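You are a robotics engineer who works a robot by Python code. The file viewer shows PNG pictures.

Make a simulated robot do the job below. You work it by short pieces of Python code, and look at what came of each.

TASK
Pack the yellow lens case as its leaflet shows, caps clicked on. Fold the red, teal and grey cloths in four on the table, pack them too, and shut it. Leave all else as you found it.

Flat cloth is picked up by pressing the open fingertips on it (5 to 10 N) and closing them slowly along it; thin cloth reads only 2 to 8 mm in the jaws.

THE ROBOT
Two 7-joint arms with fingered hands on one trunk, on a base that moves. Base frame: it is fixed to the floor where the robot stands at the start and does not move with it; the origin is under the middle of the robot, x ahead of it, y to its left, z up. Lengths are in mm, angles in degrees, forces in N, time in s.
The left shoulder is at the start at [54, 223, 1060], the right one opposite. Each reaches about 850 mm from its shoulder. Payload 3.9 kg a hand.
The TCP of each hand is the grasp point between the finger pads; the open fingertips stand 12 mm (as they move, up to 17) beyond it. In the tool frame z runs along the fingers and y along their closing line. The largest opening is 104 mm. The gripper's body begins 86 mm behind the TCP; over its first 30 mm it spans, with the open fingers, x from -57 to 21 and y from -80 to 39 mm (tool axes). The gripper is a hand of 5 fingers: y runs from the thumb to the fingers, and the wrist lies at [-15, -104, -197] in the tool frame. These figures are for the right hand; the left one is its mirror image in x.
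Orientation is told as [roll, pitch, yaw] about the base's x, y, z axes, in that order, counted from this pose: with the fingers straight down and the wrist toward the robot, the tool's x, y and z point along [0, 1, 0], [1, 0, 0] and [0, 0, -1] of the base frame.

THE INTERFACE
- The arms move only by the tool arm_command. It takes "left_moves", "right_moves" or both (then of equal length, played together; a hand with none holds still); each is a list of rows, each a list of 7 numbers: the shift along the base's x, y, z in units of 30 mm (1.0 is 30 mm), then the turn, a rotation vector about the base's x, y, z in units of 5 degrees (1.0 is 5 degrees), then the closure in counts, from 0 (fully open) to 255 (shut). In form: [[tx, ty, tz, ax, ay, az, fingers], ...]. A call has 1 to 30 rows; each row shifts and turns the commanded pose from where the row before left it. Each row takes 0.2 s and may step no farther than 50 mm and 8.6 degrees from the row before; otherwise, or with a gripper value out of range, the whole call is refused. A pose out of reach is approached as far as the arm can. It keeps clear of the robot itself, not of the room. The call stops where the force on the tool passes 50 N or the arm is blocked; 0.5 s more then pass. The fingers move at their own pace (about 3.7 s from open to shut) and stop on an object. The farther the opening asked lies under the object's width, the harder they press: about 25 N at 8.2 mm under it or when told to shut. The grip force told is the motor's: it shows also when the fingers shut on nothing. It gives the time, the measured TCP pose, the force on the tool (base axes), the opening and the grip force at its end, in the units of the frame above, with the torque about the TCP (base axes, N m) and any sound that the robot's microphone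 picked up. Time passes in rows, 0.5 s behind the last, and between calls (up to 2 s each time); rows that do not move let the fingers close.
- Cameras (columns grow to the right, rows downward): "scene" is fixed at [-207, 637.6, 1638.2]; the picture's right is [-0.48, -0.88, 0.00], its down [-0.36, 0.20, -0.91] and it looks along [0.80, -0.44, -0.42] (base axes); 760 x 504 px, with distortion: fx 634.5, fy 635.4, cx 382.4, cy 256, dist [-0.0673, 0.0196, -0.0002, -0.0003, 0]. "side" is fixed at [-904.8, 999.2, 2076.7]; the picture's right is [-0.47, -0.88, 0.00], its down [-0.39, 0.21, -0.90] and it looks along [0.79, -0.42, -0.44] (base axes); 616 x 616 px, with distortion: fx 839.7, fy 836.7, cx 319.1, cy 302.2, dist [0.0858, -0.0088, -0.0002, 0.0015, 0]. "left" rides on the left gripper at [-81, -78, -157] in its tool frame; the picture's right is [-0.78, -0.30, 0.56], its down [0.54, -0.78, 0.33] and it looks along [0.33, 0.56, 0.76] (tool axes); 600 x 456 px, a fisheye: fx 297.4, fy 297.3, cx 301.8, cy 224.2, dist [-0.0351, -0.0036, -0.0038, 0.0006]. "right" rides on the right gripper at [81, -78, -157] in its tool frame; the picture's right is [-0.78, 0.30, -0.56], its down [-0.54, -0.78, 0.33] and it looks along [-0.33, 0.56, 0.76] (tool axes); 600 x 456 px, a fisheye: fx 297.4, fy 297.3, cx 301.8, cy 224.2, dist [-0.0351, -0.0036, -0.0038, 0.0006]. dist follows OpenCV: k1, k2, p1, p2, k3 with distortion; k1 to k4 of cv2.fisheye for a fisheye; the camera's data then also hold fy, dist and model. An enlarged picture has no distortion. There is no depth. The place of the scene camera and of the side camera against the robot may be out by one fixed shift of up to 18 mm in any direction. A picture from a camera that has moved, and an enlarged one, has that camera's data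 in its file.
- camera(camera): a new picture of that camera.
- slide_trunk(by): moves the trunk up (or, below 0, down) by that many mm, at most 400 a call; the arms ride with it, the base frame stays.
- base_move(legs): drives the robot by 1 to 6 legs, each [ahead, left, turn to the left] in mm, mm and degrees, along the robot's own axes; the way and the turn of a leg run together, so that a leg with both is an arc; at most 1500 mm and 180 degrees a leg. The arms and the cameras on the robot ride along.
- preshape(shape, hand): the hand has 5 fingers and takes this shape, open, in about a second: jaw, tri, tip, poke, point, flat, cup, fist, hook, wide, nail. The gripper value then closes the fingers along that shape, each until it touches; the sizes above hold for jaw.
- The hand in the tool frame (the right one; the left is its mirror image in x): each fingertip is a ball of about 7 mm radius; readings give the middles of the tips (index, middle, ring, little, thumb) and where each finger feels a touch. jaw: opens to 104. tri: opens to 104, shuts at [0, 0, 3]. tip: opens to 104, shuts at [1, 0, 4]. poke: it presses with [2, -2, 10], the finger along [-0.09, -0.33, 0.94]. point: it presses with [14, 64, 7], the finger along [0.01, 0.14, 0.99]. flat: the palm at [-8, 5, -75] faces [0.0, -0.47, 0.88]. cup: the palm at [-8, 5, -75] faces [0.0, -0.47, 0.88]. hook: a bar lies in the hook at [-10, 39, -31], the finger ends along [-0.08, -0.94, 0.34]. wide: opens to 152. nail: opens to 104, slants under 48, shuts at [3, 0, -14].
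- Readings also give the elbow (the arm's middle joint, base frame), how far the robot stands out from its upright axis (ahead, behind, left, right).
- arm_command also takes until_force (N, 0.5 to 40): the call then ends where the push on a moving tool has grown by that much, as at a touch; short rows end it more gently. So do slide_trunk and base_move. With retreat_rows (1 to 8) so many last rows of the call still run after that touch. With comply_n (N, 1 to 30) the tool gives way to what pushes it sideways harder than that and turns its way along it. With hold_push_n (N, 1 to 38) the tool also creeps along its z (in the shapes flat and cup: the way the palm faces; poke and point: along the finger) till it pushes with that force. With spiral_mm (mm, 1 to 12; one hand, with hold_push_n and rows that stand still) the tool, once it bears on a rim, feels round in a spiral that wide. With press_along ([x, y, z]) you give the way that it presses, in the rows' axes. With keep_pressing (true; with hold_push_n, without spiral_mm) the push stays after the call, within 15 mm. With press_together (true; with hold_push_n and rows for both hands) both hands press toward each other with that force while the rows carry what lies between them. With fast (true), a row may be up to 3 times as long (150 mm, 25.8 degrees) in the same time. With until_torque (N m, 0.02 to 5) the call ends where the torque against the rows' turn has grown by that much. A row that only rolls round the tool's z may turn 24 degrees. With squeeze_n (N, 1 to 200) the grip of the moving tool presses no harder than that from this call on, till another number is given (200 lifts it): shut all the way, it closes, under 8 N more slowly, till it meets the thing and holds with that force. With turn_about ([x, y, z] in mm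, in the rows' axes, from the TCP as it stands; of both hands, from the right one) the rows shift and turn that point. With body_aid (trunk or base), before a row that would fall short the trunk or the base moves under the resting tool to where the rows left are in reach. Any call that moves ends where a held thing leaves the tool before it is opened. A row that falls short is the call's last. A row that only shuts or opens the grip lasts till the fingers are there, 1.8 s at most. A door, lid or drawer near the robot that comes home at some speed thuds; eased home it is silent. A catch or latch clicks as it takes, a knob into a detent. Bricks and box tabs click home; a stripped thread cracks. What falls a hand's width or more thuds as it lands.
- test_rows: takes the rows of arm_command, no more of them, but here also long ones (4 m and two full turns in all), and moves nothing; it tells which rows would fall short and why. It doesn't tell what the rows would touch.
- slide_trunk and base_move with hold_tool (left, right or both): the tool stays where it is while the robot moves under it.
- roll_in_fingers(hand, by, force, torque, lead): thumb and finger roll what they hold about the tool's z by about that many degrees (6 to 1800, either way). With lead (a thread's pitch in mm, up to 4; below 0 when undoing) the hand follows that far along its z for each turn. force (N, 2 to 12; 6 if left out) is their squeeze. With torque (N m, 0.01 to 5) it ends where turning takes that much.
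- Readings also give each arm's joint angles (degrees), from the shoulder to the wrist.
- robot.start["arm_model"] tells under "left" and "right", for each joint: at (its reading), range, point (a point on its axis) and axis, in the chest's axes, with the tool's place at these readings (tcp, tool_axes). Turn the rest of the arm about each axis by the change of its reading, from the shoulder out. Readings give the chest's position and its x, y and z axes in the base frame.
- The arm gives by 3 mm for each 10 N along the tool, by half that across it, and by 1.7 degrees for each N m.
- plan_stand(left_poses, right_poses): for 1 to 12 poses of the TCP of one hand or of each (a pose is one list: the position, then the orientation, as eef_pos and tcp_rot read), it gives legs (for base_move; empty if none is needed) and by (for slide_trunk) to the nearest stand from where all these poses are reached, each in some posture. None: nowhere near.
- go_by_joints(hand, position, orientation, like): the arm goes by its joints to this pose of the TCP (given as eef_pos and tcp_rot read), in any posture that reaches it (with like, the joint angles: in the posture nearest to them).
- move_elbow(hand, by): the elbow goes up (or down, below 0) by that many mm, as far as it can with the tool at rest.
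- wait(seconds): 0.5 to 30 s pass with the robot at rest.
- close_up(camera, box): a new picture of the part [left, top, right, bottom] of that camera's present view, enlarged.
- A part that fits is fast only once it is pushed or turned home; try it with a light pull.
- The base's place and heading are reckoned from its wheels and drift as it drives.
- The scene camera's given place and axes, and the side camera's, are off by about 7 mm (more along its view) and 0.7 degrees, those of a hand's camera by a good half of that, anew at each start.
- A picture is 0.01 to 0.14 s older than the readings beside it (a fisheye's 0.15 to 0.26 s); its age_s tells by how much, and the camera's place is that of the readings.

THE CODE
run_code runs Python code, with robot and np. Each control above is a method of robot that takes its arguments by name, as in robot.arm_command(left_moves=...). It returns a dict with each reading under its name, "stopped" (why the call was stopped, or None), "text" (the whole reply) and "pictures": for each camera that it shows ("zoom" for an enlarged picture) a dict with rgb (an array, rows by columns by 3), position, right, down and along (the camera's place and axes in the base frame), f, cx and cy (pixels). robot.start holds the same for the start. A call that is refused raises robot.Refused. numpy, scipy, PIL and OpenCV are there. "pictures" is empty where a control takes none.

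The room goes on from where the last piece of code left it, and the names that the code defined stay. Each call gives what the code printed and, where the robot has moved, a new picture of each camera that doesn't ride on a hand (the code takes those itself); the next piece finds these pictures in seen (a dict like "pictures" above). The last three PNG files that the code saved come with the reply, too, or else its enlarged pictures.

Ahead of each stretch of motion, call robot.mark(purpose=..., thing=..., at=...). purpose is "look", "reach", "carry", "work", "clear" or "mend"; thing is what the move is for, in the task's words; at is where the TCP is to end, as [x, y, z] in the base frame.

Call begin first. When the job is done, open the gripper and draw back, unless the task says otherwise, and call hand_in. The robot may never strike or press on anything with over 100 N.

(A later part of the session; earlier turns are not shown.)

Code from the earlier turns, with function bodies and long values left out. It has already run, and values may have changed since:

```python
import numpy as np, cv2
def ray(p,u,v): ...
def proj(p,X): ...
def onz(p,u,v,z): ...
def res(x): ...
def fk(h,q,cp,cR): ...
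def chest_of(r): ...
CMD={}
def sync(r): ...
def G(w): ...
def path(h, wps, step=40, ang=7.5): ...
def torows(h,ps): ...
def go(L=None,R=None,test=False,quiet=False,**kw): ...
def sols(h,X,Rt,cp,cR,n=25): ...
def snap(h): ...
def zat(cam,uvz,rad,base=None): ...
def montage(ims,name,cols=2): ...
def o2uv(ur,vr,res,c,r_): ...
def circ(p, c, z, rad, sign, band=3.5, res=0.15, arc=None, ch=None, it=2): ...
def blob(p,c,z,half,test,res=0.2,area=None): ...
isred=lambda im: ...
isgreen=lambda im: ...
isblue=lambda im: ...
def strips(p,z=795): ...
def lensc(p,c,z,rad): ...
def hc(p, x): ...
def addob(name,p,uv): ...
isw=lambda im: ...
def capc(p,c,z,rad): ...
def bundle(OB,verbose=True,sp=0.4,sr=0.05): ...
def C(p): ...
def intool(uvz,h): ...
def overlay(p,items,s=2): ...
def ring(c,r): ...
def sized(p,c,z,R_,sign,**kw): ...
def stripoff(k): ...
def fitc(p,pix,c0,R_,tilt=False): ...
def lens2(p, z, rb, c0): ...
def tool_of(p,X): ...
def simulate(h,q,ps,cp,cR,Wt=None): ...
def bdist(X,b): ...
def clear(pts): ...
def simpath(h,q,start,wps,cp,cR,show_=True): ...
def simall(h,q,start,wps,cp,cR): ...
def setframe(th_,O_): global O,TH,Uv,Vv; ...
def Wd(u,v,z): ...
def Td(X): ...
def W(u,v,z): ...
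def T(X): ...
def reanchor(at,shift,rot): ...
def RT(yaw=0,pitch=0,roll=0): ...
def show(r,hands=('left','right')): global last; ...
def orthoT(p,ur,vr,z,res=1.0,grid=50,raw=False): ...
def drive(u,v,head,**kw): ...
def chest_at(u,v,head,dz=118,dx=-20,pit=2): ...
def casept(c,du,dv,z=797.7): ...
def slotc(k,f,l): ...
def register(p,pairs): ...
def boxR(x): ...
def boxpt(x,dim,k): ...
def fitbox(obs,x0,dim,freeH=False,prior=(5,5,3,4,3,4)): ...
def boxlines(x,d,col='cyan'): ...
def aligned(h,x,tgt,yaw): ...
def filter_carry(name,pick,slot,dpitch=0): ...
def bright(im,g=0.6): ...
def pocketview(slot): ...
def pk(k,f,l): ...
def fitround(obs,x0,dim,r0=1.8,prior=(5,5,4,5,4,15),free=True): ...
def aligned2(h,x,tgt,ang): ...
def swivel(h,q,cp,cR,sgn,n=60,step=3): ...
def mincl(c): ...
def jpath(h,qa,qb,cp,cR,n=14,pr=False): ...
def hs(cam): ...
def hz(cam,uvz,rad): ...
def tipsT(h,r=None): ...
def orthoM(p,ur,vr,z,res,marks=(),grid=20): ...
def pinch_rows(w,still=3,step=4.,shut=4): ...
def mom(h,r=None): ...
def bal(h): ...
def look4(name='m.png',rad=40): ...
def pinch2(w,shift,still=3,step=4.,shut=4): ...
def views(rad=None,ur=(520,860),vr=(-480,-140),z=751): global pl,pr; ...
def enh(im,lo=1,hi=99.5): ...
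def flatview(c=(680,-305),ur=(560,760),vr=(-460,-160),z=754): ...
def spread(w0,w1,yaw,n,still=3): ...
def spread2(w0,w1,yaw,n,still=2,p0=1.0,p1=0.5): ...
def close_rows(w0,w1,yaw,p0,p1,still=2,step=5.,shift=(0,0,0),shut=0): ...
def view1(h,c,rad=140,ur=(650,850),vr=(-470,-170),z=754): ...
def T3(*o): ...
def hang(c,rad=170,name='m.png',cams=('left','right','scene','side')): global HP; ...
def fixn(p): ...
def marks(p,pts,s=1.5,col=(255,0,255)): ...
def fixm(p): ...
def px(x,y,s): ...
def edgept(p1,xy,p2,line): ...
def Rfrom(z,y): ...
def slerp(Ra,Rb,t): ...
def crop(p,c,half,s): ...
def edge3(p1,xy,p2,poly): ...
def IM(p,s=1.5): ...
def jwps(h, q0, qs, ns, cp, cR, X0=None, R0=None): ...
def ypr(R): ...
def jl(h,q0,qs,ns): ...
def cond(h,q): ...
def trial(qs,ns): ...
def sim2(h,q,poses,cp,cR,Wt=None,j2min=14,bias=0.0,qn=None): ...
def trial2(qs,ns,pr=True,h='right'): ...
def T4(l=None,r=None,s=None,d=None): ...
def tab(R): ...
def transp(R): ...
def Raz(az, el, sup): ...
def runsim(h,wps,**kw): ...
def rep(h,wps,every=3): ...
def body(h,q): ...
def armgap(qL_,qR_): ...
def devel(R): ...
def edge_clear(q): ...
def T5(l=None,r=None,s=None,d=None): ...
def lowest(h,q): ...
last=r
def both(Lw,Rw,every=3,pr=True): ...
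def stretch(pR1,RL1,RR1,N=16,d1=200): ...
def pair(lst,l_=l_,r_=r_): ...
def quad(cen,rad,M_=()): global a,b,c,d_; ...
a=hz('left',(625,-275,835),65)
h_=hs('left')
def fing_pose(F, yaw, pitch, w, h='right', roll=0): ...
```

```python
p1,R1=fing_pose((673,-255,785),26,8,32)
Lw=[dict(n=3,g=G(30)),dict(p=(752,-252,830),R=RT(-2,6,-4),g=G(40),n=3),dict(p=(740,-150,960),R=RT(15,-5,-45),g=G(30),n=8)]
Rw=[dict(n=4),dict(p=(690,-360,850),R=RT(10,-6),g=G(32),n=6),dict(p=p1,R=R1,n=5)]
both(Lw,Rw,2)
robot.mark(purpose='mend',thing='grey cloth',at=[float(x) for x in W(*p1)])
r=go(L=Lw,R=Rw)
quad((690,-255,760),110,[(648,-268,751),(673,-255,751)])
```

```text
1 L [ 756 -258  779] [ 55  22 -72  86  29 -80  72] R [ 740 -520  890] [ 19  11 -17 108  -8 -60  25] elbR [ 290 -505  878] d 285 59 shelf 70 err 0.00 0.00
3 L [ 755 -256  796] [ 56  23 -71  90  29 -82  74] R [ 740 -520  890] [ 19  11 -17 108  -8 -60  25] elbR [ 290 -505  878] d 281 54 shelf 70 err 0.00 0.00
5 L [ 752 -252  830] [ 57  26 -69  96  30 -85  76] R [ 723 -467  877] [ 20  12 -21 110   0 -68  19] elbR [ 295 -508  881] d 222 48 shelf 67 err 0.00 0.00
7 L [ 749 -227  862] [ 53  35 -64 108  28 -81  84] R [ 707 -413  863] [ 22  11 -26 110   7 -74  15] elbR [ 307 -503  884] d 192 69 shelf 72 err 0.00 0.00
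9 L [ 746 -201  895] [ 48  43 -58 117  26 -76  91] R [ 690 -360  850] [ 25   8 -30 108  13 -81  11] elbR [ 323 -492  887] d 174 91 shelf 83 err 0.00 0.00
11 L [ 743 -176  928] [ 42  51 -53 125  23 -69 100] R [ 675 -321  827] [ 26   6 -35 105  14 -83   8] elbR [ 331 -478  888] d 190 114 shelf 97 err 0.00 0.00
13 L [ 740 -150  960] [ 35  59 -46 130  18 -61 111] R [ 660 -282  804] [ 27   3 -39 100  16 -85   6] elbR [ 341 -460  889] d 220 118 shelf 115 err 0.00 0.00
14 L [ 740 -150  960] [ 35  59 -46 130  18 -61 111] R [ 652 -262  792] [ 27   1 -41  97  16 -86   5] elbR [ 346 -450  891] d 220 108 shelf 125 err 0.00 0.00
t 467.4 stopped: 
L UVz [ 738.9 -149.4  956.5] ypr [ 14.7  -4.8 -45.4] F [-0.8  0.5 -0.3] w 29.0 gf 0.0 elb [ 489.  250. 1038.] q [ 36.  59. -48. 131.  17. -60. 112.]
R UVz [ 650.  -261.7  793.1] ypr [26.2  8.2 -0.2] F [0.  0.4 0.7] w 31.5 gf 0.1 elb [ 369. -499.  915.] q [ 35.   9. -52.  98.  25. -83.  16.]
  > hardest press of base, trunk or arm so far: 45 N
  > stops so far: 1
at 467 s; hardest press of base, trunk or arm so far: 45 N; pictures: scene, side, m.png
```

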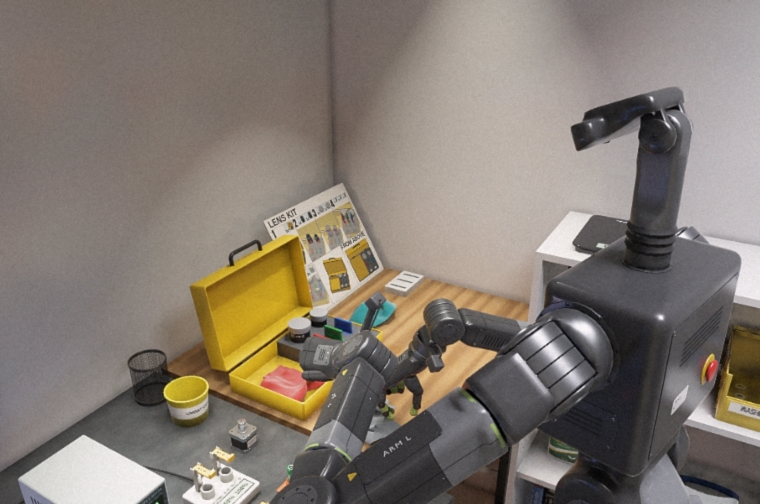

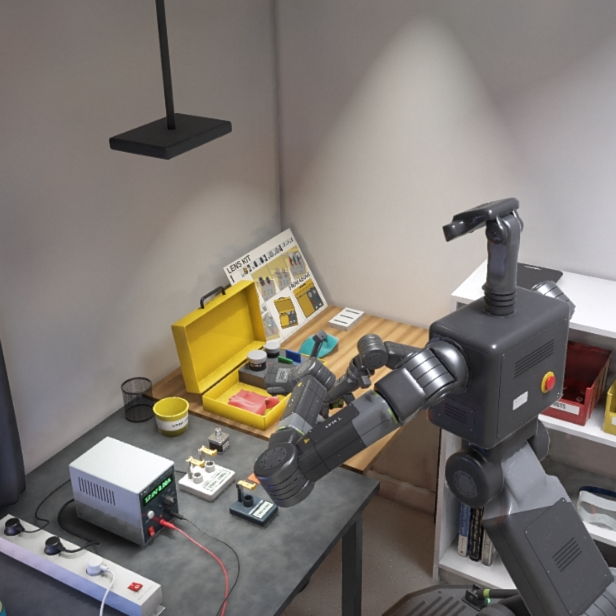

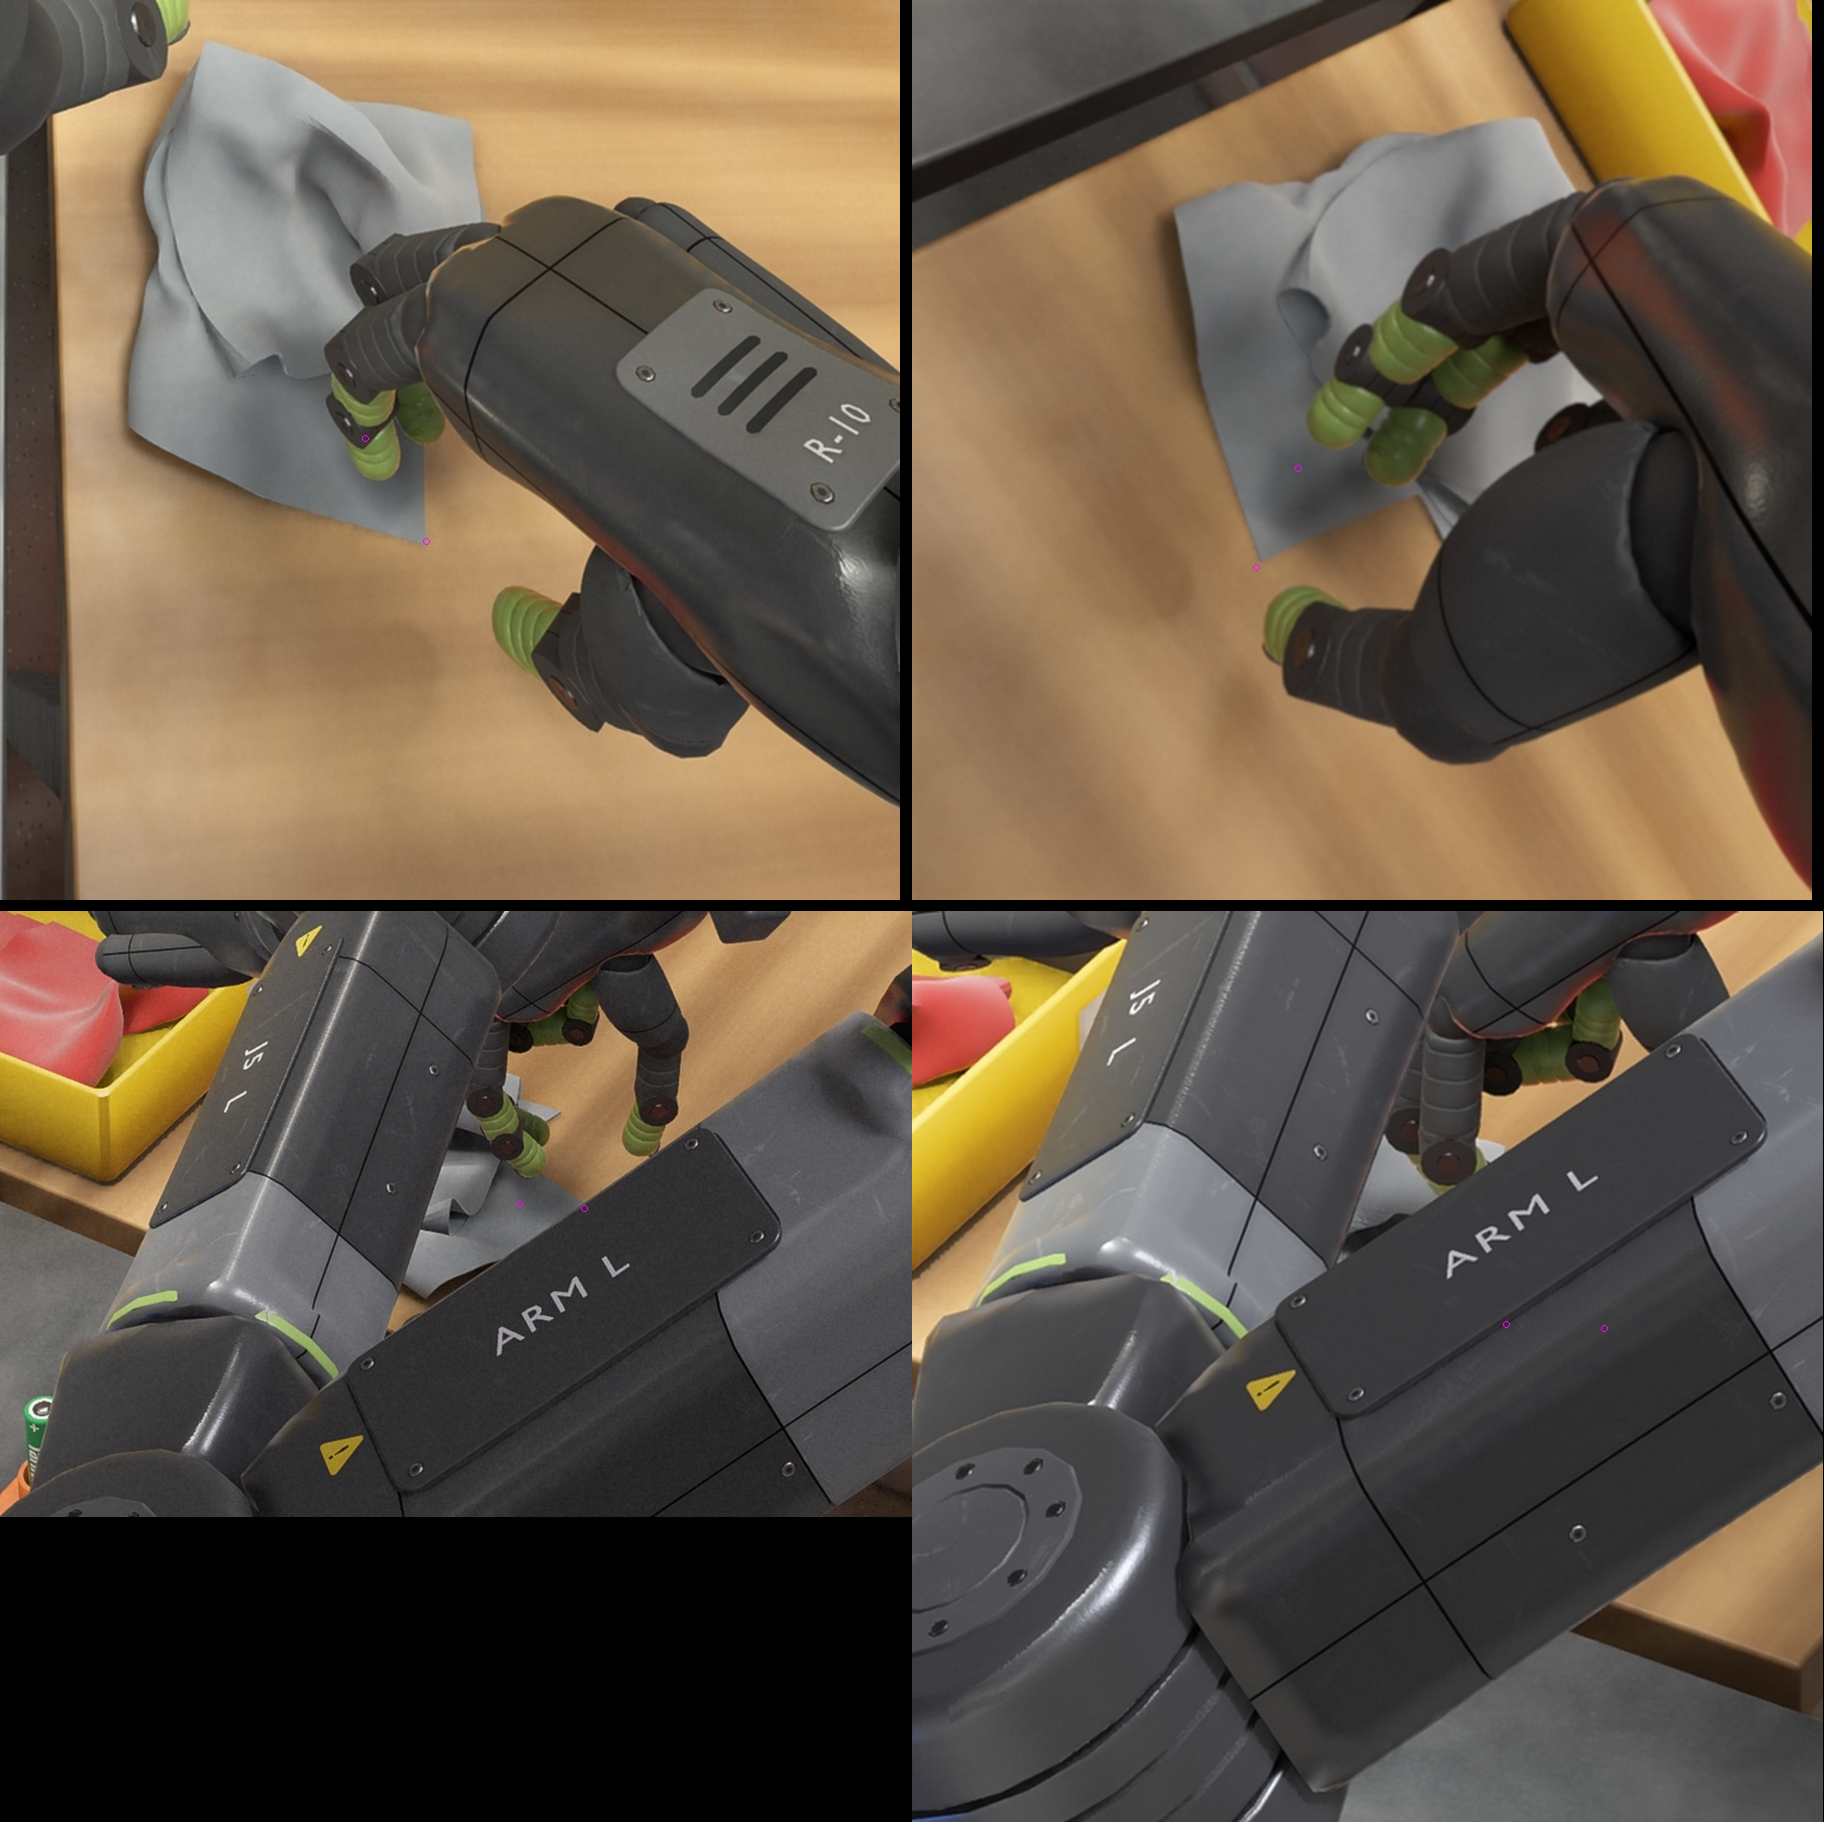

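```python
print(T5(l=(426,543),r=(1262,562)))
pR=hs('right'); pL=hs('left')
montage([orthoM(pR,(480,800),(-520,-150),750,0.45,[(535,-300),(535,-440)]),orthoM(pL,(480,800),(-520,-150),750,0.45,[(535,-300),(535,-440)])],'o.png')
def repR(Rw,j2=9,every=2):
    ps,s=runsim('right',Rw,j2min=j2)
    for i,(x,y) in enumerate(zip(ps,s)):
        if i%every==every-1 or i==len(ps)-1:
            print(i,np.round(T(x[0])).astype(int),'q',np.round(y[0]).astype(int),'elb',np.round(y[1]).astype(int),'shelf',edge_clear(y[0]),'err %.2f'%y[2],'gap',armgap(np.array(last['left_joint angles']),y[0])[0])
    return s
for yw,V_ in [(0,-400),(-5,-420),(0,-440)]:
    p2,R2=fing_pose((674,-255,758),26,8,32); p3,R3=fing_pose((562,V_+15,758),yw,8,32); p4,R4=fing_pose((540,V_,760),yw,-50,32)
    print('--',yw,V_); repR([dict(p=p2,R=R2),dict(p=p3,R=R3),dict(p=p4,R=R4),dict(p=(560,V_,860),R=RT(yw,-45)),dict(p=(680,-430,1000),R=RT(-15,-38,-10)),dict(p=(765,-435,1090),R=RT(-30,-28,-18))],every=3)
```

```text
(array([ 647.7, -266.1,  756.2]), [0.5, 0.5])
-- 0 -400
2 [ 608 -310  765] q [ 26  17 -51 107  19 -82  25] elb [ 312 -532  897] shelf 43 err 0.00 gap 175
5 [ 540 -382  765] q [ 14  29 -44 122  13 -85  37] elb [ 231 -576  897] shelf -1 err 0.00 gap 242
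8 [ 533 -388  758] q [ -2  35 -44 127 -13 -59  47] elb [ 145 -587  906] shelf -12 err 0.00 gap 296
11 [ 527 -394  750] q [-22  29 -32 119 -56 -27  70] elb [  56 -533  907] shelf 42 err 0.00 gap 326
14 [ 532 -398  774] q [ -26   25  -27  114 -104  -21  113] elb [  38 -508  907] shelf 67 err 0.00 gap 323
17 [ 560 -400  860] q [-17  32 -32 131 -48 -33  64] elb [  80 -558  908] shelf 17 err 0.00 gap 274
20 [ 632 -418  944] q [  8  21 -38 134 -31 -67  40] elb [ 213 -533  875] shelf 42 err 0.00 gap 209
23 [ 701 -431 1022] q [ 35   9 -40 122 -29 -94  33] elb [ 367 -502  915] shelf 73 err 0.00 gap 121
26 [ 765 -435 1090] q [  70    9  -58   96   -7 -114   50] elb [ 483 -529 1072] shelf 49 err 0.01 gap 127
-- -5 -420
2 [ 608 -318  765] q [ 26  18 -50 108  18 -82  26] elb [ 309 -534  897] shelf 41 err 0.00 gap 177
5 [ 540 -401  765] q [ 13  30 -42 123  12 -86  40] elb [ 225 -579  898] shelf -4 err 0.00 gap 248
8 [ 533 -406  758] q [ -3  36 -43 127 -15 -61  51] elb [ 140 -587  906] shelf -12 err 0.00 gap 299
11 [ 527 -412  750] q [-21  30 -34 119 -59 -33  76] elb [  60 -541  909] shelf 34 err 0.00 gap 326
14 [ 532 -417  774] q [-25  28 -30 114 -96 -29 108] elb [  45 -524  910] shelf 51 err 0.00 gap 326
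17 [ 560 -420  860] q [-17  32 -32 131 -52 -37  67] elb [  79 -558  909] shelf 17 err 0.00 gap 289
20 [ 632 -426  944] q [  8  21 -37 134 -32 -68  41] elb [ 214 -533  875] shelf 42 err 0.00 gap 209
23 [ 701 -431 1022] q [ 35   9 -40 122 -29 -94  33] elb [ 367 -502  915] shelf 73 err 0.00 gap 121
26 [ 765 -435 1090] q [  70    9  -58   96   -7 -114   50] elb [ 483 -529 1072] shelf 49 err 0.01 gap 127
-- 0 -440
2 [ 608 -326  765] q [ 26  19 -49 108  20 -81  24] elb [ 307 -543  900] shelf 32 err 0.00 gap 187
5 [ 540 -422  765] q [ 13  34 -40 122  18 -81  35] elb [ 217 -602  911] shelf -27 err 0.00 gap 271
8 [ 533 -428  758] q [ -5  39 -37 126  -7 -53  44] elb [ 128 -604  921] shelf -29 err 0.00 gap 326
11 [ 527 -434  750] q [-26  27 -21 118 -43 -17  59] elb [  39 -520  912] shelf 55 err 0.00 gap 326
14 [ 532 -438  774] q [-32   9  -6 114 -35   9  39] elb [  23 -424  902] shelf 137 err 0.00 gap 326
17 [ 560 -440  860] q [-24  26 -16 131 -27 -21  43] elb [  52 -523  906] shelf 52 err 0.00 gap 306
20 [ 632 -434  944] q [  1  14 -27 135 -27 -60  29] elb [ 191 -488  861] shelf 87 err 0.00 gap 221
23 [ 701 -431 1022] q [ 35   9 -40 122 -29 -94  33] elb [ 367 -502  915] shelf 73 err 0.00 gap 121
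26 [ 765 -435 1090] q [  70    9  -58   96   -7 -114   50] elb [ 483 -529 1072] shelf 49 err 0.01 gap 127
at 467 s; hardest press of base, trunk or arm so far: 45 N; pictures: o.png
```

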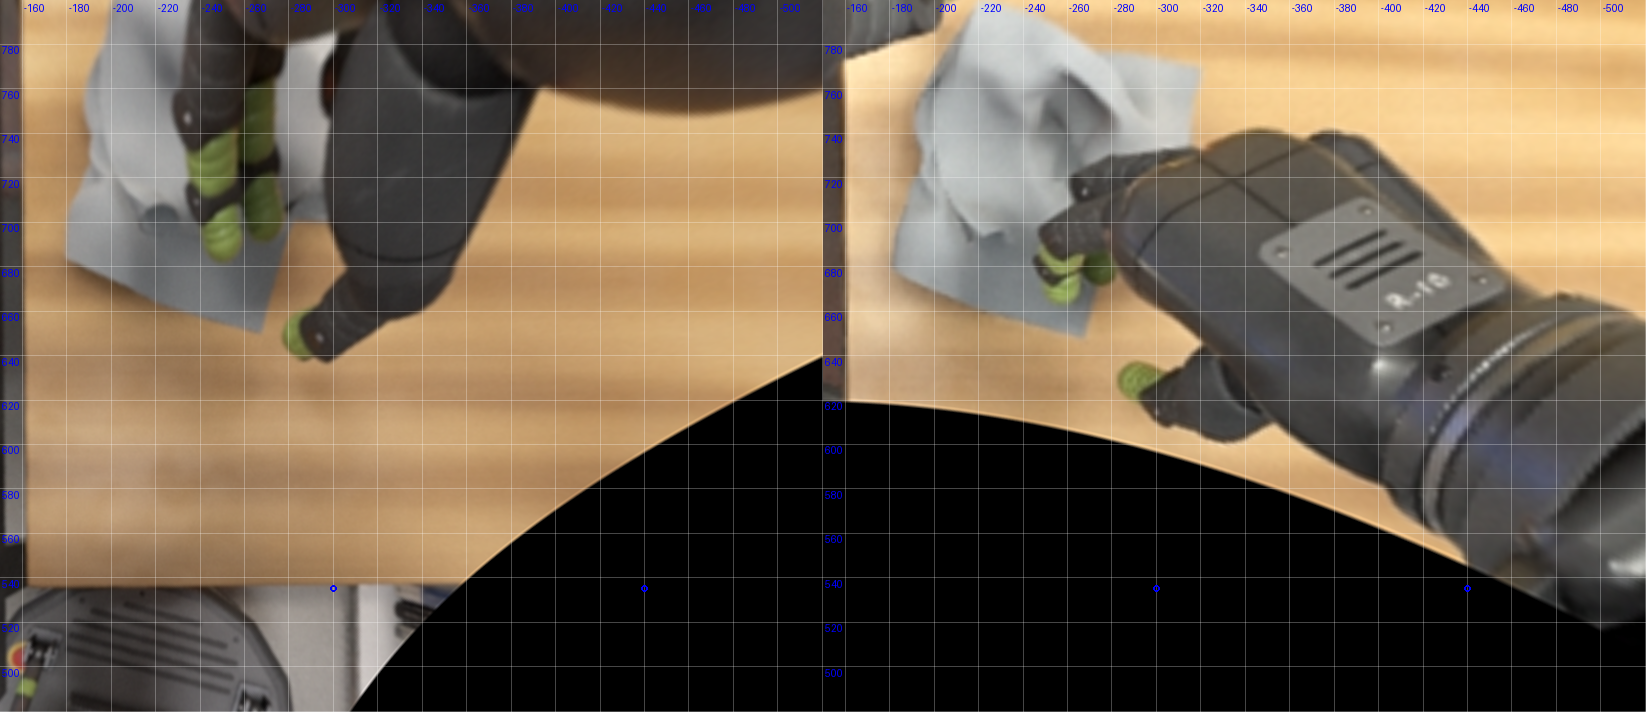

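```python
cp,cR=chest_of(last)
def nullmove(h,q,j2,cp,cR):
    q=np.array(q,float); X,R_,_,_=fk(h,q,cp,cR)
    for k in range(200):
        p,R,pts,axs=fk(h,q,cp,cR)
        J=np.array([np.r_[np.cross(a_,p-p_)/300,a_] for p_,a_ in zip(pts,axs)]).T
        nv=np.linalg.svd(J)[2][-1]; nv=nv*np.sign(nv[1])*np.sign(j2-q[1])
        q=q+nv*0.7; q=sim2(h,q,[(X,R_)],cp,cR,j2min=-50)[0][0]
        if abs(q[1]-j2)<0.6: break
    return q
def poses(P0,wps):
    sv=dict(CMD['right']); CMD['right']['p']=W(*P0[0]); CMD['right']['R']=P0[1]
    ps=path('right',wps); CMD['right'].update(sv); return [(x[0],x[1]) for x in ps]
def prs(ps,s,every=3):
    for i,(x,y) in enumerate(zip(ps,s)):
        if i%every==every-1 or i==len(ps)-1:
            print(i,np.round(T(x[0])).astype(int),'q',np.round(y[0]).astype(int),'elb',np.round(y[1]).astype(int),'shelf',edge_clear(y[0]),'err %.2f'%y[2])
for yw,V_,rl in [(8,-400,0),(0,-420,0)]:
    p2,R2=fing_pose((674,-255,758),26,8,32); pm,Rm=fing_pose((600,V_+20,758),yw+3,8,32); p3,R3=fing_pose((562,V_+5,758),yw,8,32); p4,R4=fing_pose((540,V_,760),yw,-50,32)
    print('--',yw,V_); s=repR([dict(p=p2,R=R2),dict(p=pm,R=Rm)],every=3)
    q=nullmove('right',s[-1][0],10,cp,cR); print('tucked',q.round(),T(fk('right',q,cp,cR)[2][3]).round())
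    ps=poses((pm,Rm),[dict(p=p3,R=R3),dict(p=p4,R=R4),dict(p=(560,V_,860),R=RT(yw,-45)),dict(p=(680,-430,1000),R=RT(-15,-38,-10)),dict(p=(765,-435,1090),R=RT(-30,-28,-18))])
    prs(ps,sim2('right',q,ps,cp,cR,j2min=9))
p3,R3=fing_pose((562,-395,758),8,8,32); p4,R4=fing_pose((540,-400,760),8,-50,32)
go(R=[dict(p=p2,R=R2),dict(p=p3,R=R3),dict(p=p4,R=R4)],test=True)
```

```text
-- 8 -400
2 [ 615 -322  765] q [ 28  19 -50 106  22 -80  21] elb [ 316 -541  903] shelf 34 err 0.00 gap 182
4 [ 578 -382  765] q [ 21  28 -45 115  22 -80  26] elb [ 265 -581  906] shelf -6 err 0.00 gap 235
tucked [  8.  10. -25. 115.  11. -87.   4.] [ 233. -479.  861.]
2 [ 537 -396  763] q [ -4  15 -22 125   9 -76   5] elb [ 159 -488  863] shelf 87 err 0.00
5 [ 531 -398  755] q [-21  19 -18 125   6 -39   4] elb [  68 -489  887] shelf 86 err 0.00
8 [ 524 -399  747] q [-29  20 -17 113   5   2   3] elb [  29 -481  905] shelf 94 err 0.00
11 [ 541 -400  802] q [-28  20 -16 120   5  -1   3] elb [  32 -484  904] shelf 91 err 0.00
14 [ 584 -406  888] q [-20  11 -14 134   0 -30   3] elb [  83 -447  874] shelf 128 err 0.00
17 [ 656 -424  972] q [ 10   9 -31 133 -28 -70  26] elb [ 247 -473  862] shelf 102 err 0.00
20 [ 722 -433 1045] q [  46    9  -45  115  -25 -103   37] elb [ 415 -514  958] shelf 61 err 0.00
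22 [ 765 -435 1090] q [  70    9  -58   96   -7 -114   50] elb [ 483 -529 1072] shelf 49 err 0.01
-- 0 -420
2 [ 615 -331  765] q [ 27  19 -49 106  20 -81  24] elb [ 311 -542  901] shelf 33 err 0.00 gap 182
4 [ 578 -399  765] q [ 19  28 -42 116  19 -82  32] elb [ 257 -580  904] shelf -5 err 0.00 gap 232
tucked [  7.  10. -23. 116.   8. -87.   9.] [ 228. -478.  861.]
2 [ 538 -413  763] q [ -5  15 -20 125   5 -77  12] elb [ 155 -486  863] shelf 89 err 0.00
5 [ 531 -415  755] q [-22  17 -18 125  -4 -40  14] elb [  63 -475  886] shelf 100 err 0.00
8 [ 524 -417  747] q [-32  11 -11 114 -12   2  15] elb [  22 -429  903] shelf 146 err 0.00
11 [ 541 -419  802] q [-31  11 -11 120  -7  -1  11] elb [  25 -434  901] shelf 141 err 0.00
14 [ 584 -422  888] q [-20   9 -15 134 -12 -31  13] elb [  82 -434  874] shelf 141 err 0.00
17 [ 656 -428  972] q [ 11   9 -31 132 -30 -71  27] elb [ 249 -473  863] shelf 102 err 0.00
20 [ 722 -433 1045] q [  46    9  -45  115  -25 -103   37] elb [ 415 -514  958] shelf 61 err 0.00
22 [ 765 -435 1090] q [  70    9  -58   96   -7 -114   50] elb [ 483 -529 1072] shelf 49 err 0.01
14 rows: every row is in reach
right fingertips at the last pose, as now bent (base frame): [[665.0, -58.0, 761.0], [676.0, -71.0, 761.0], [637.0, -125.0, 776.0], [639.0, -137.0, 780.0], [646.0, -84.0, 726.0]]
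at 467 s; hardest press of base, trunk or arm so far: 45 N; pictures: scene, side
```

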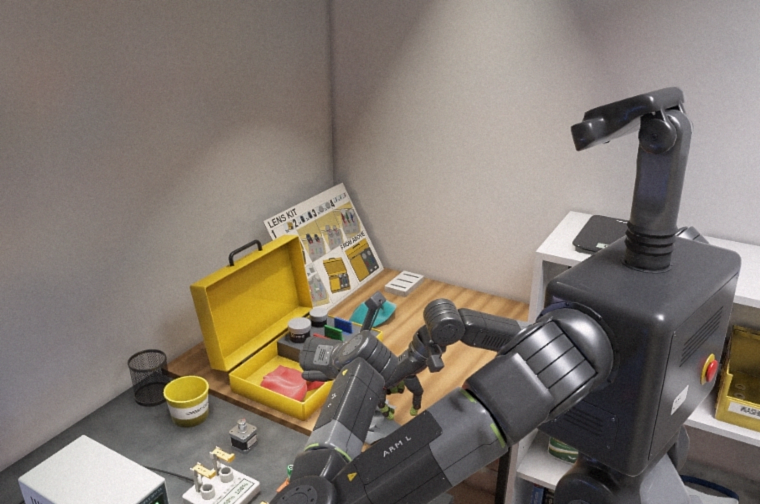

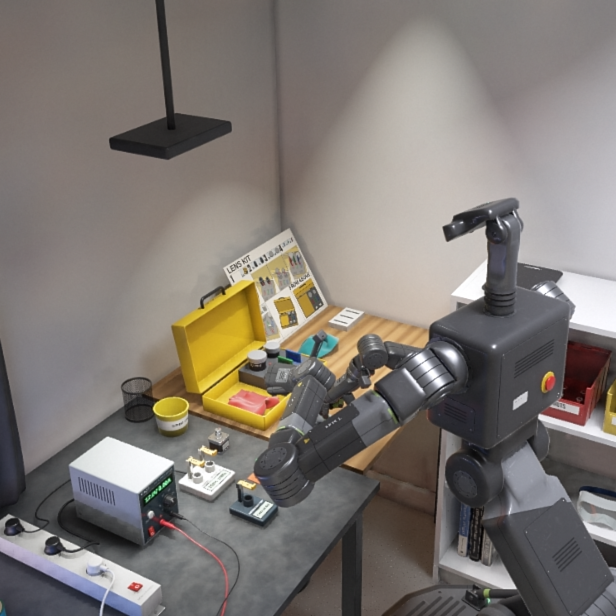

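```python
robot.mark(purpose='mend',thing='grey cloth',at=[float(x) for x in W(*fing_pose((560,-400,758),6,8,32)[0])])
p2,R2=fing_pose((674.5,-253.5,759.5),26,8,32)
r=go(R=[dict(p=p2,R=R2,n=3)],quiet=True)
print(tipsT('right')[[0,1,4]].round(1), Td(last['right_ft_force']).round(1))
pm,Rm=fing_pose((618,-352,759.5),14,8,32)
r=go(R=[dict(n=3),dict(p=pm,R=Rm,n=8)],hold_push_n=5,press_along=[0,0,-1])
print(tipsT('right')[[0,1,4]].round(1))
quad((630,-345,760),130,[])
```

```text
[[ 667.  -243.   760.6]
 [ 675.3 -258.8  760.7]
 [ 629.9 -271.5  768.4]] [-0.4  0.6  1. ]
t 471.4 stopped: 
R UVz [ 594.1 -353.   765.8] ypr [14.2  7.5  0.1] F [0.7 1.5 6.1] w 31.8 gf 0.1 elb [ 286. -561.  901.] q [ 23.  23. -46. 112.  21. -80.  23.]
  > hardest press of base, trunk or arm so far: 45 N
  > stops so far: 1
[[ 614.3 -339.5  758.5]
 [ 617.7 -356.5  759.1]
 [ 570.7 -359.5  766.2]]
Traceback (most recent call last):
  File "code232", line 8, in <module>
    quad((630,-345,760),130,[])
    ~~~~^^^^^^^^^^^^^^^^^^^^^^^
  File "code223", line 4, in quad
    c=fixm(zat('scene',cen,rad*1.15)); d_=fixm(zat('side',cen,rad*1.15))
           ~~~^^^^^^^^^^^^^^^^^^^^^^
  File "code17", line 6, in zat
    pts=proj(b,[X+rad*(np.cos(t)*e1+np.sin(t)*e2) for t in np.linspace(0,6.28,12)])
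TypeError: 'numpy.ndarray' object is not callable
at 471 s; hardest press of base, trunk or arm so far: 45 N; pictures: scene, side
```

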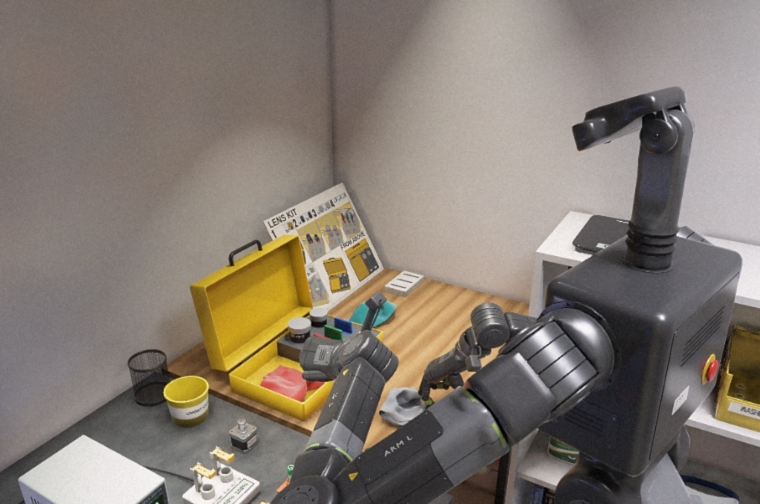

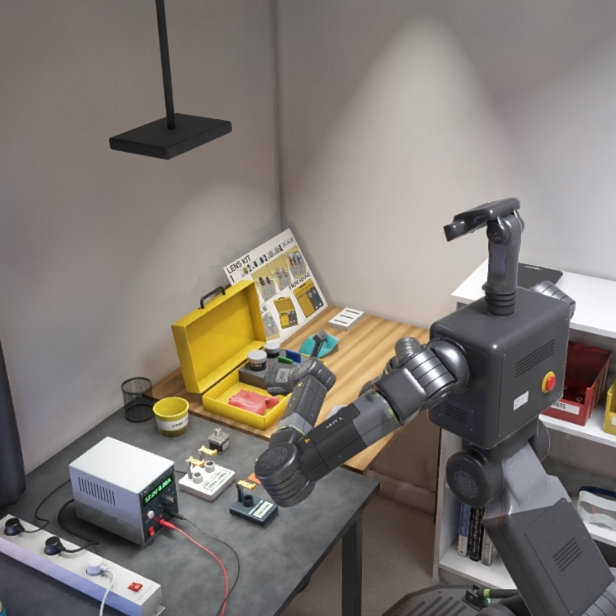

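```python
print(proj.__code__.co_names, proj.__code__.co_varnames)
import types
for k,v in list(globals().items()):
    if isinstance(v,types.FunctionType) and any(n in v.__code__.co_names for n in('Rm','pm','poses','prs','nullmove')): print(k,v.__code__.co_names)
import dis; dis.dis(proj)
```

```text
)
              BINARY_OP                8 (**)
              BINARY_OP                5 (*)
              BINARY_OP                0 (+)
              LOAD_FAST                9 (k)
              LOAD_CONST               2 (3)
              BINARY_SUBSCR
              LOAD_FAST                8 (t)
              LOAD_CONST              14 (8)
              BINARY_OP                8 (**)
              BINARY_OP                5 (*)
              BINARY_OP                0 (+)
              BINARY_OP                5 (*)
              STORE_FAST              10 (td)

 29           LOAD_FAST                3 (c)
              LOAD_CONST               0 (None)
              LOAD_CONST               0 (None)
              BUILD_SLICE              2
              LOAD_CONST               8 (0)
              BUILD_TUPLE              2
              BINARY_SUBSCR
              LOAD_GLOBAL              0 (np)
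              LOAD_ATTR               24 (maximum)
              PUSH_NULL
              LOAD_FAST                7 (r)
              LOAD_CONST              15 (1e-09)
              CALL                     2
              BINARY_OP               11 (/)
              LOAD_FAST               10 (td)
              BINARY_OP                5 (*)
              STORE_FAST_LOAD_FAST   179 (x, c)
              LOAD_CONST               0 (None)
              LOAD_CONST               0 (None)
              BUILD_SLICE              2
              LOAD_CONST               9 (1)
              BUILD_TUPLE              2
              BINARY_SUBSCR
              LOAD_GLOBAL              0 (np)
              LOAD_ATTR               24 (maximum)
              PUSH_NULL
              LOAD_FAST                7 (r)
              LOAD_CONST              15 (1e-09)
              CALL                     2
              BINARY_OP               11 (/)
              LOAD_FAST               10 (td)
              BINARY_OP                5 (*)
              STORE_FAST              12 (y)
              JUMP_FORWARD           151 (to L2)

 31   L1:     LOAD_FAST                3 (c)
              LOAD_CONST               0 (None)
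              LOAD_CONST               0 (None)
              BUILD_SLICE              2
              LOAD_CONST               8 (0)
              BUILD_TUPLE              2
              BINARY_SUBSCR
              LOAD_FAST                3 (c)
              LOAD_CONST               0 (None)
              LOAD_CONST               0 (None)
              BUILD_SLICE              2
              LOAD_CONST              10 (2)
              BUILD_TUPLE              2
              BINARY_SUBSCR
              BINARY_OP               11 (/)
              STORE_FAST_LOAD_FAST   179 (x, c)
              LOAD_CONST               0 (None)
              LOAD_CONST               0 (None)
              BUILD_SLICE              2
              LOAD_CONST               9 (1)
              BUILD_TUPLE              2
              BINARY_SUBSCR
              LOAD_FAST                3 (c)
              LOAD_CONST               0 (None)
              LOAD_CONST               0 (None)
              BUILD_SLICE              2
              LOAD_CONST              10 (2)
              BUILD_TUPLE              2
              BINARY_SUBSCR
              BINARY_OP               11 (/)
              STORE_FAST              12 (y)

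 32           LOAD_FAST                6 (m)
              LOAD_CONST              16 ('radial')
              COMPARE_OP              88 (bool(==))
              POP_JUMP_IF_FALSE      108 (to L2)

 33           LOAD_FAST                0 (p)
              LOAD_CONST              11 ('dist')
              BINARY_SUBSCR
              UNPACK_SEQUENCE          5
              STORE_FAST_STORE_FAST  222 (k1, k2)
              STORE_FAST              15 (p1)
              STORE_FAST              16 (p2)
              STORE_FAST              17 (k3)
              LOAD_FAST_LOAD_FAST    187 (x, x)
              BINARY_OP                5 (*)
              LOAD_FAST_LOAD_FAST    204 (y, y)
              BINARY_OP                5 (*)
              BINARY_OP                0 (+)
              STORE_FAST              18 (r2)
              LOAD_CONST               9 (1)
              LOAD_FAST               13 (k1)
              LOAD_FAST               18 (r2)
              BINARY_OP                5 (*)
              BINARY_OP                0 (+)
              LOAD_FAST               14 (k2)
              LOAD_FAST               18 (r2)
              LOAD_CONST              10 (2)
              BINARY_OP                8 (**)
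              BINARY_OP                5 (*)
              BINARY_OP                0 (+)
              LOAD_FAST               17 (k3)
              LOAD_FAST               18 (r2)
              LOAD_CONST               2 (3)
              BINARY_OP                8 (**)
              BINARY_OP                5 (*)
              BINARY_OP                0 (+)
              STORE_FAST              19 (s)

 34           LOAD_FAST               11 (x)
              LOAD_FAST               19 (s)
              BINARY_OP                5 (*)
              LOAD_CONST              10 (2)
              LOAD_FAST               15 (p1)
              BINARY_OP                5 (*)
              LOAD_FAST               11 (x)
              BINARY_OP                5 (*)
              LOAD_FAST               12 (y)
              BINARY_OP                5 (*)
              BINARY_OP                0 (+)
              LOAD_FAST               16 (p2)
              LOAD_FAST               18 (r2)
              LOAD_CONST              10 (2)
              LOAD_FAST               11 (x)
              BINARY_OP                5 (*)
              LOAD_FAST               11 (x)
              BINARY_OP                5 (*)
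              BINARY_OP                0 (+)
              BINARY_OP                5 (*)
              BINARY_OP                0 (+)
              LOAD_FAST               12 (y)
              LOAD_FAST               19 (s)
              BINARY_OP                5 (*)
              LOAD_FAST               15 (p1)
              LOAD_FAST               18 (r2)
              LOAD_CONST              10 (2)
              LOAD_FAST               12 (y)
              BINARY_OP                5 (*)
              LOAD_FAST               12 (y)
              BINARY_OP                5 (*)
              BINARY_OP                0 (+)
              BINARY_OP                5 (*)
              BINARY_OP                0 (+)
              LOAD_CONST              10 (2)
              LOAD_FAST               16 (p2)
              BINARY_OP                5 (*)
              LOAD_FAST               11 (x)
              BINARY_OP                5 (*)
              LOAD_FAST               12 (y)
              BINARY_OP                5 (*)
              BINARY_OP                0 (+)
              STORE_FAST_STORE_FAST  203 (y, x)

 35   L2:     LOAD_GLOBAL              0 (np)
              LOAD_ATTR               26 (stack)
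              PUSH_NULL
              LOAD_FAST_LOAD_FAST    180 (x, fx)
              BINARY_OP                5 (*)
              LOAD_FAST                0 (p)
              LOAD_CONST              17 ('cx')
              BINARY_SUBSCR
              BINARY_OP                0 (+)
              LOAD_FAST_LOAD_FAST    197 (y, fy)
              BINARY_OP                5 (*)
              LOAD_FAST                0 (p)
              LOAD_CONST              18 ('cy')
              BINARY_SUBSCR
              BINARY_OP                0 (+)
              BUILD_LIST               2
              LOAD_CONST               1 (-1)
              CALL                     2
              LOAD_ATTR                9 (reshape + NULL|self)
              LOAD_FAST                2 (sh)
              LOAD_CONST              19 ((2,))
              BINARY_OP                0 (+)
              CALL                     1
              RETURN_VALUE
at 471 s; hardest press of base, trunk or arm so far: 45 N; pictures: none, as the robot has not moved
```

```python
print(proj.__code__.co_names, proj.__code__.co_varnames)
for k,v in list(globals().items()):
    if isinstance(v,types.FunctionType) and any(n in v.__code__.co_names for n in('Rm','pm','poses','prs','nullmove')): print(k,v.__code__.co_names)
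ins=list(dis.get_instructions(proj))
print(' '.join(f'{i.opname}:{i.argrepr}' for i in ins[:60]))
ins=list(dis.get_instructions(ray))
print(' '.join(f'{i.opname}:{i.argrepr}' for i in ins if True)[-1500:])
```

```text
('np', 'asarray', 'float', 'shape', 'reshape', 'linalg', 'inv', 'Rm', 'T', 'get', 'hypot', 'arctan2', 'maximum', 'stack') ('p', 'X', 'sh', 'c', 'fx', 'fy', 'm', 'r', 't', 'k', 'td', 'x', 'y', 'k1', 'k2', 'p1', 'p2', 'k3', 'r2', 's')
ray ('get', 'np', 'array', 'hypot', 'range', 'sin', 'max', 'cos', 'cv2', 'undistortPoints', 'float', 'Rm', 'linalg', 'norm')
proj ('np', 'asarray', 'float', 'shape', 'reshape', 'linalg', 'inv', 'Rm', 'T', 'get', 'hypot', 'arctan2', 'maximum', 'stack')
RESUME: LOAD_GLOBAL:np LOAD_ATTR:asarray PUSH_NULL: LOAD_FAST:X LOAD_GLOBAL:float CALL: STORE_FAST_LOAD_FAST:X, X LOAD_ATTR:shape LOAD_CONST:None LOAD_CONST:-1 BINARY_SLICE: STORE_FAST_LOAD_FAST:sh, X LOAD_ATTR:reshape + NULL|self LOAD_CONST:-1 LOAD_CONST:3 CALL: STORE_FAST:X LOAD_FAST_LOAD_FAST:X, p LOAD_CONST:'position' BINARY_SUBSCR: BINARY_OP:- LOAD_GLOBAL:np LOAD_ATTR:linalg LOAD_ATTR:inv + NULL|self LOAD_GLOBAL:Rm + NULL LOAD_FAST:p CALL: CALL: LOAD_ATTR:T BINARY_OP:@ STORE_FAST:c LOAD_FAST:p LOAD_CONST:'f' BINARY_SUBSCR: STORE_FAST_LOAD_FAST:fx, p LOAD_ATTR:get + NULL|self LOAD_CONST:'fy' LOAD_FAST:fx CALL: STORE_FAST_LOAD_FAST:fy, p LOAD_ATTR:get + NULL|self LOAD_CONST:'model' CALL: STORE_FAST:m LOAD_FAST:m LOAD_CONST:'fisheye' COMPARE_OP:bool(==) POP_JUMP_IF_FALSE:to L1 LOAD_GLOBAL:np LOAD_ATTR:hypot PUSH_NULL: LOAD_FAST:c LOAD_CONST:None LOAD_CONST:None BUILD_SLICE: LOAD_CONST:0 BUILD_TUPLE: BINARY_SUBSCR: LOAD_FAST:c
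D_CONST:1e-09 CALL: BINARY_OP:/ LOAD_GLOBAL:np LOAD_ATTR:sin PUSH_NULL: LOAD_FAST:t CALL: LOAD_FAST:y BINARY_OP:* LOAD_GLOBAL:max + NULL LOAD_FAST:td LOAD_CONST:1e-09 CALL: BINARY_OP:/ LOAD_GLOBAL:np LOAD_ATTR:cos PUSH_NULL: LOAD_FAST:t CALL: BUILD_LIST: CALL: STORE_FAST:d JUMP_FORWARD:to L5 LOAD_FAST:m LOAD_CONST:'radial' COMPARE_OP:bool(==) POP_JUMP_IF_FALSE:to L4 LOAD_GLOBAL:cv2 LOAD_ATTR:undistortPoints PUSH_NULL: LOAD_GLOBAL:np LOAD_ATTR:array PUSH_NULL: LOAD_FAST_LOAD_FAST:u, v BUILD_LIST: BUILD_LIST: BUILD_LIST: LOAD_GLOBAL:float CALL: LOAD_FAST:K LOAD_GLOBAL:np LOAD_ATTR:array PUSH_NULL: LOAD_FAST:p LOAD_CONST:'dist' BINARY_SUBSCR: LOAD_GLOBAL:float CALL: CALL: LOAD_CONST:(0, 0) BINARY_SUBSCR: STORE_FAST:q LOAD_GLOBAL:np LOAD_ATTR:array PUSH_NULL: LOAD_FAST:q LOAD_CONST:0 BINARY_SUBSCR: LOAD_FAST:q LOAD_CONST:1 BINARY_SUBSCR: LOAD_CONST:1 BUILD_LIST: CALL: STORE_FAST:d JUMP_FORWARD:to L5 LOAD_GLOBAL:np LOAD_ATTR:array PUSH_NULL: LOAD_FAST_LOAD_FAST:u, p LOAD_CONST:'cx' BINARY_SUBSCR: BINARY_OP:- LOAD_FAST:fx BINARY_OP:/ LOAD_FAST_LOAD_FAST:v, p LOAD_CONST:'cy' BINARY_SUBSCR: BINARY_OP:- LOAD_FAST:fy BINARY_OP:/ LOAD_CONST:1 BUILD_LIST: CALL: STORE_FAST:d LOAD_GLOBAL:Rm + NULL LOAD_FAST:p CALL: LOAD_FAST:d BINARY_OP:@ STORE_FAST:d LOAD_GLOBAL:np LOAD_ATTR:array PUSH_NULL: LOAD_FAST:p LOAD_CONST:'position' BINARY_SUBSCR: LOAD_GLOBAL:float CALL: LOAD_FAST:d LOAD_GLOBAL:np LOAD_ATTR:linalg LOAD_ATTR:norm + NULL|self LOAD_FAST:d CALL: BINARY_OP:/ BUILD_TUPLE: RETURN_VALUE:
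at 471 s; hardest press of base, trunk or arm so far: 45 N; pictures: none, as the robot has not moved
```

```python
def Rm(p): return np.array([p['right'],p['down'],p['along']],float).T
FN={k:v for k,v in globals().items() if isinstance(v,types.FunctionType)}
print(sorted(FN))
def fixfn():
    bad=[k for k,v in FN.items() if not callable(globals().get(k))]
    for k in bad: globals()[k]=FN[k]
    return bad
tp=tipsT('right')
quad((620,-345,760),110,[tuple(tp[0]),tuple(tp[1]),tuple(tp[4])])
```

```text
['C', 'G', 'IM', 'P', 'R2rpy', 'RT', 'Raz', 'Rfrom', 'Rm', 'T', 'T3', 'T4', 'T5', 'Td', 'W', 'Wd', 'addob', 'aligned', 'aligned2', 'armgap', 'bal', 'bdist', 'blob', 'body', 'both', 'boxR', 'boxlines', 'boxpt', 'bright', 'bundle', 'capc', 'casept', 'chest_at', 'chest_of', 'circ', 'clear', 'close_rows', 'cond', 'corr', 'crop', 'devel', 'drive', 'edge3', 'edge_clear', 'edgept', 'enh', 'f', 'filter_carry', 'fing_pose', 'fitbox', 'fitc', 'fitround', 'fix', 'fixm', 'fixn', 'fk', 'flatview', 'go', 'hang', 'hc', 'hs', 'hz', 'ik', 'intool', 'isblue', 'isgreen', 'isred', 'isw', 'jl', 'jpath', 'jwps', 'least_squares', 'lens2', 'lensc', 'look4', 'lowest', 'marks', 'mincl', 'mom', 'montage', 'nullmove', 'o2uv', 'onplane', 'onz', 'ortho', 'orthoM', 'orthoT', 'overlay', 'pair', 'path', 'pinch2', 'pinch_rows', 'pk', 'pocketview', 'poses', 'proj', 'prs', 'px', 'quad', 'ray', 'reanchor', 'register', 'rep', 'repR', 'res', 'ring', 'rotm', 'rpy2R', 'runsim', 'save', 'scaled', 'seg', 'setframe', 'show', 'sim2', 'simall', 'simpath', 'simulate', 'sized', 'slerp', 'slotc', 'snap', 'sols', 'spread', 'spread2', 'stretch', 'stripoff', 'strips', 'swivel', 'sync', 'tab', 'tipsT', 'tool_of', 'torows', 'transp', 'tri', 'trial', 'trial2', 'view1', 'views', 'which', 'ypr', 'zat', 'zoom']
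at 471 s; hardest press of base, trunk or arm so far: 45 N; pictures: m.png
```

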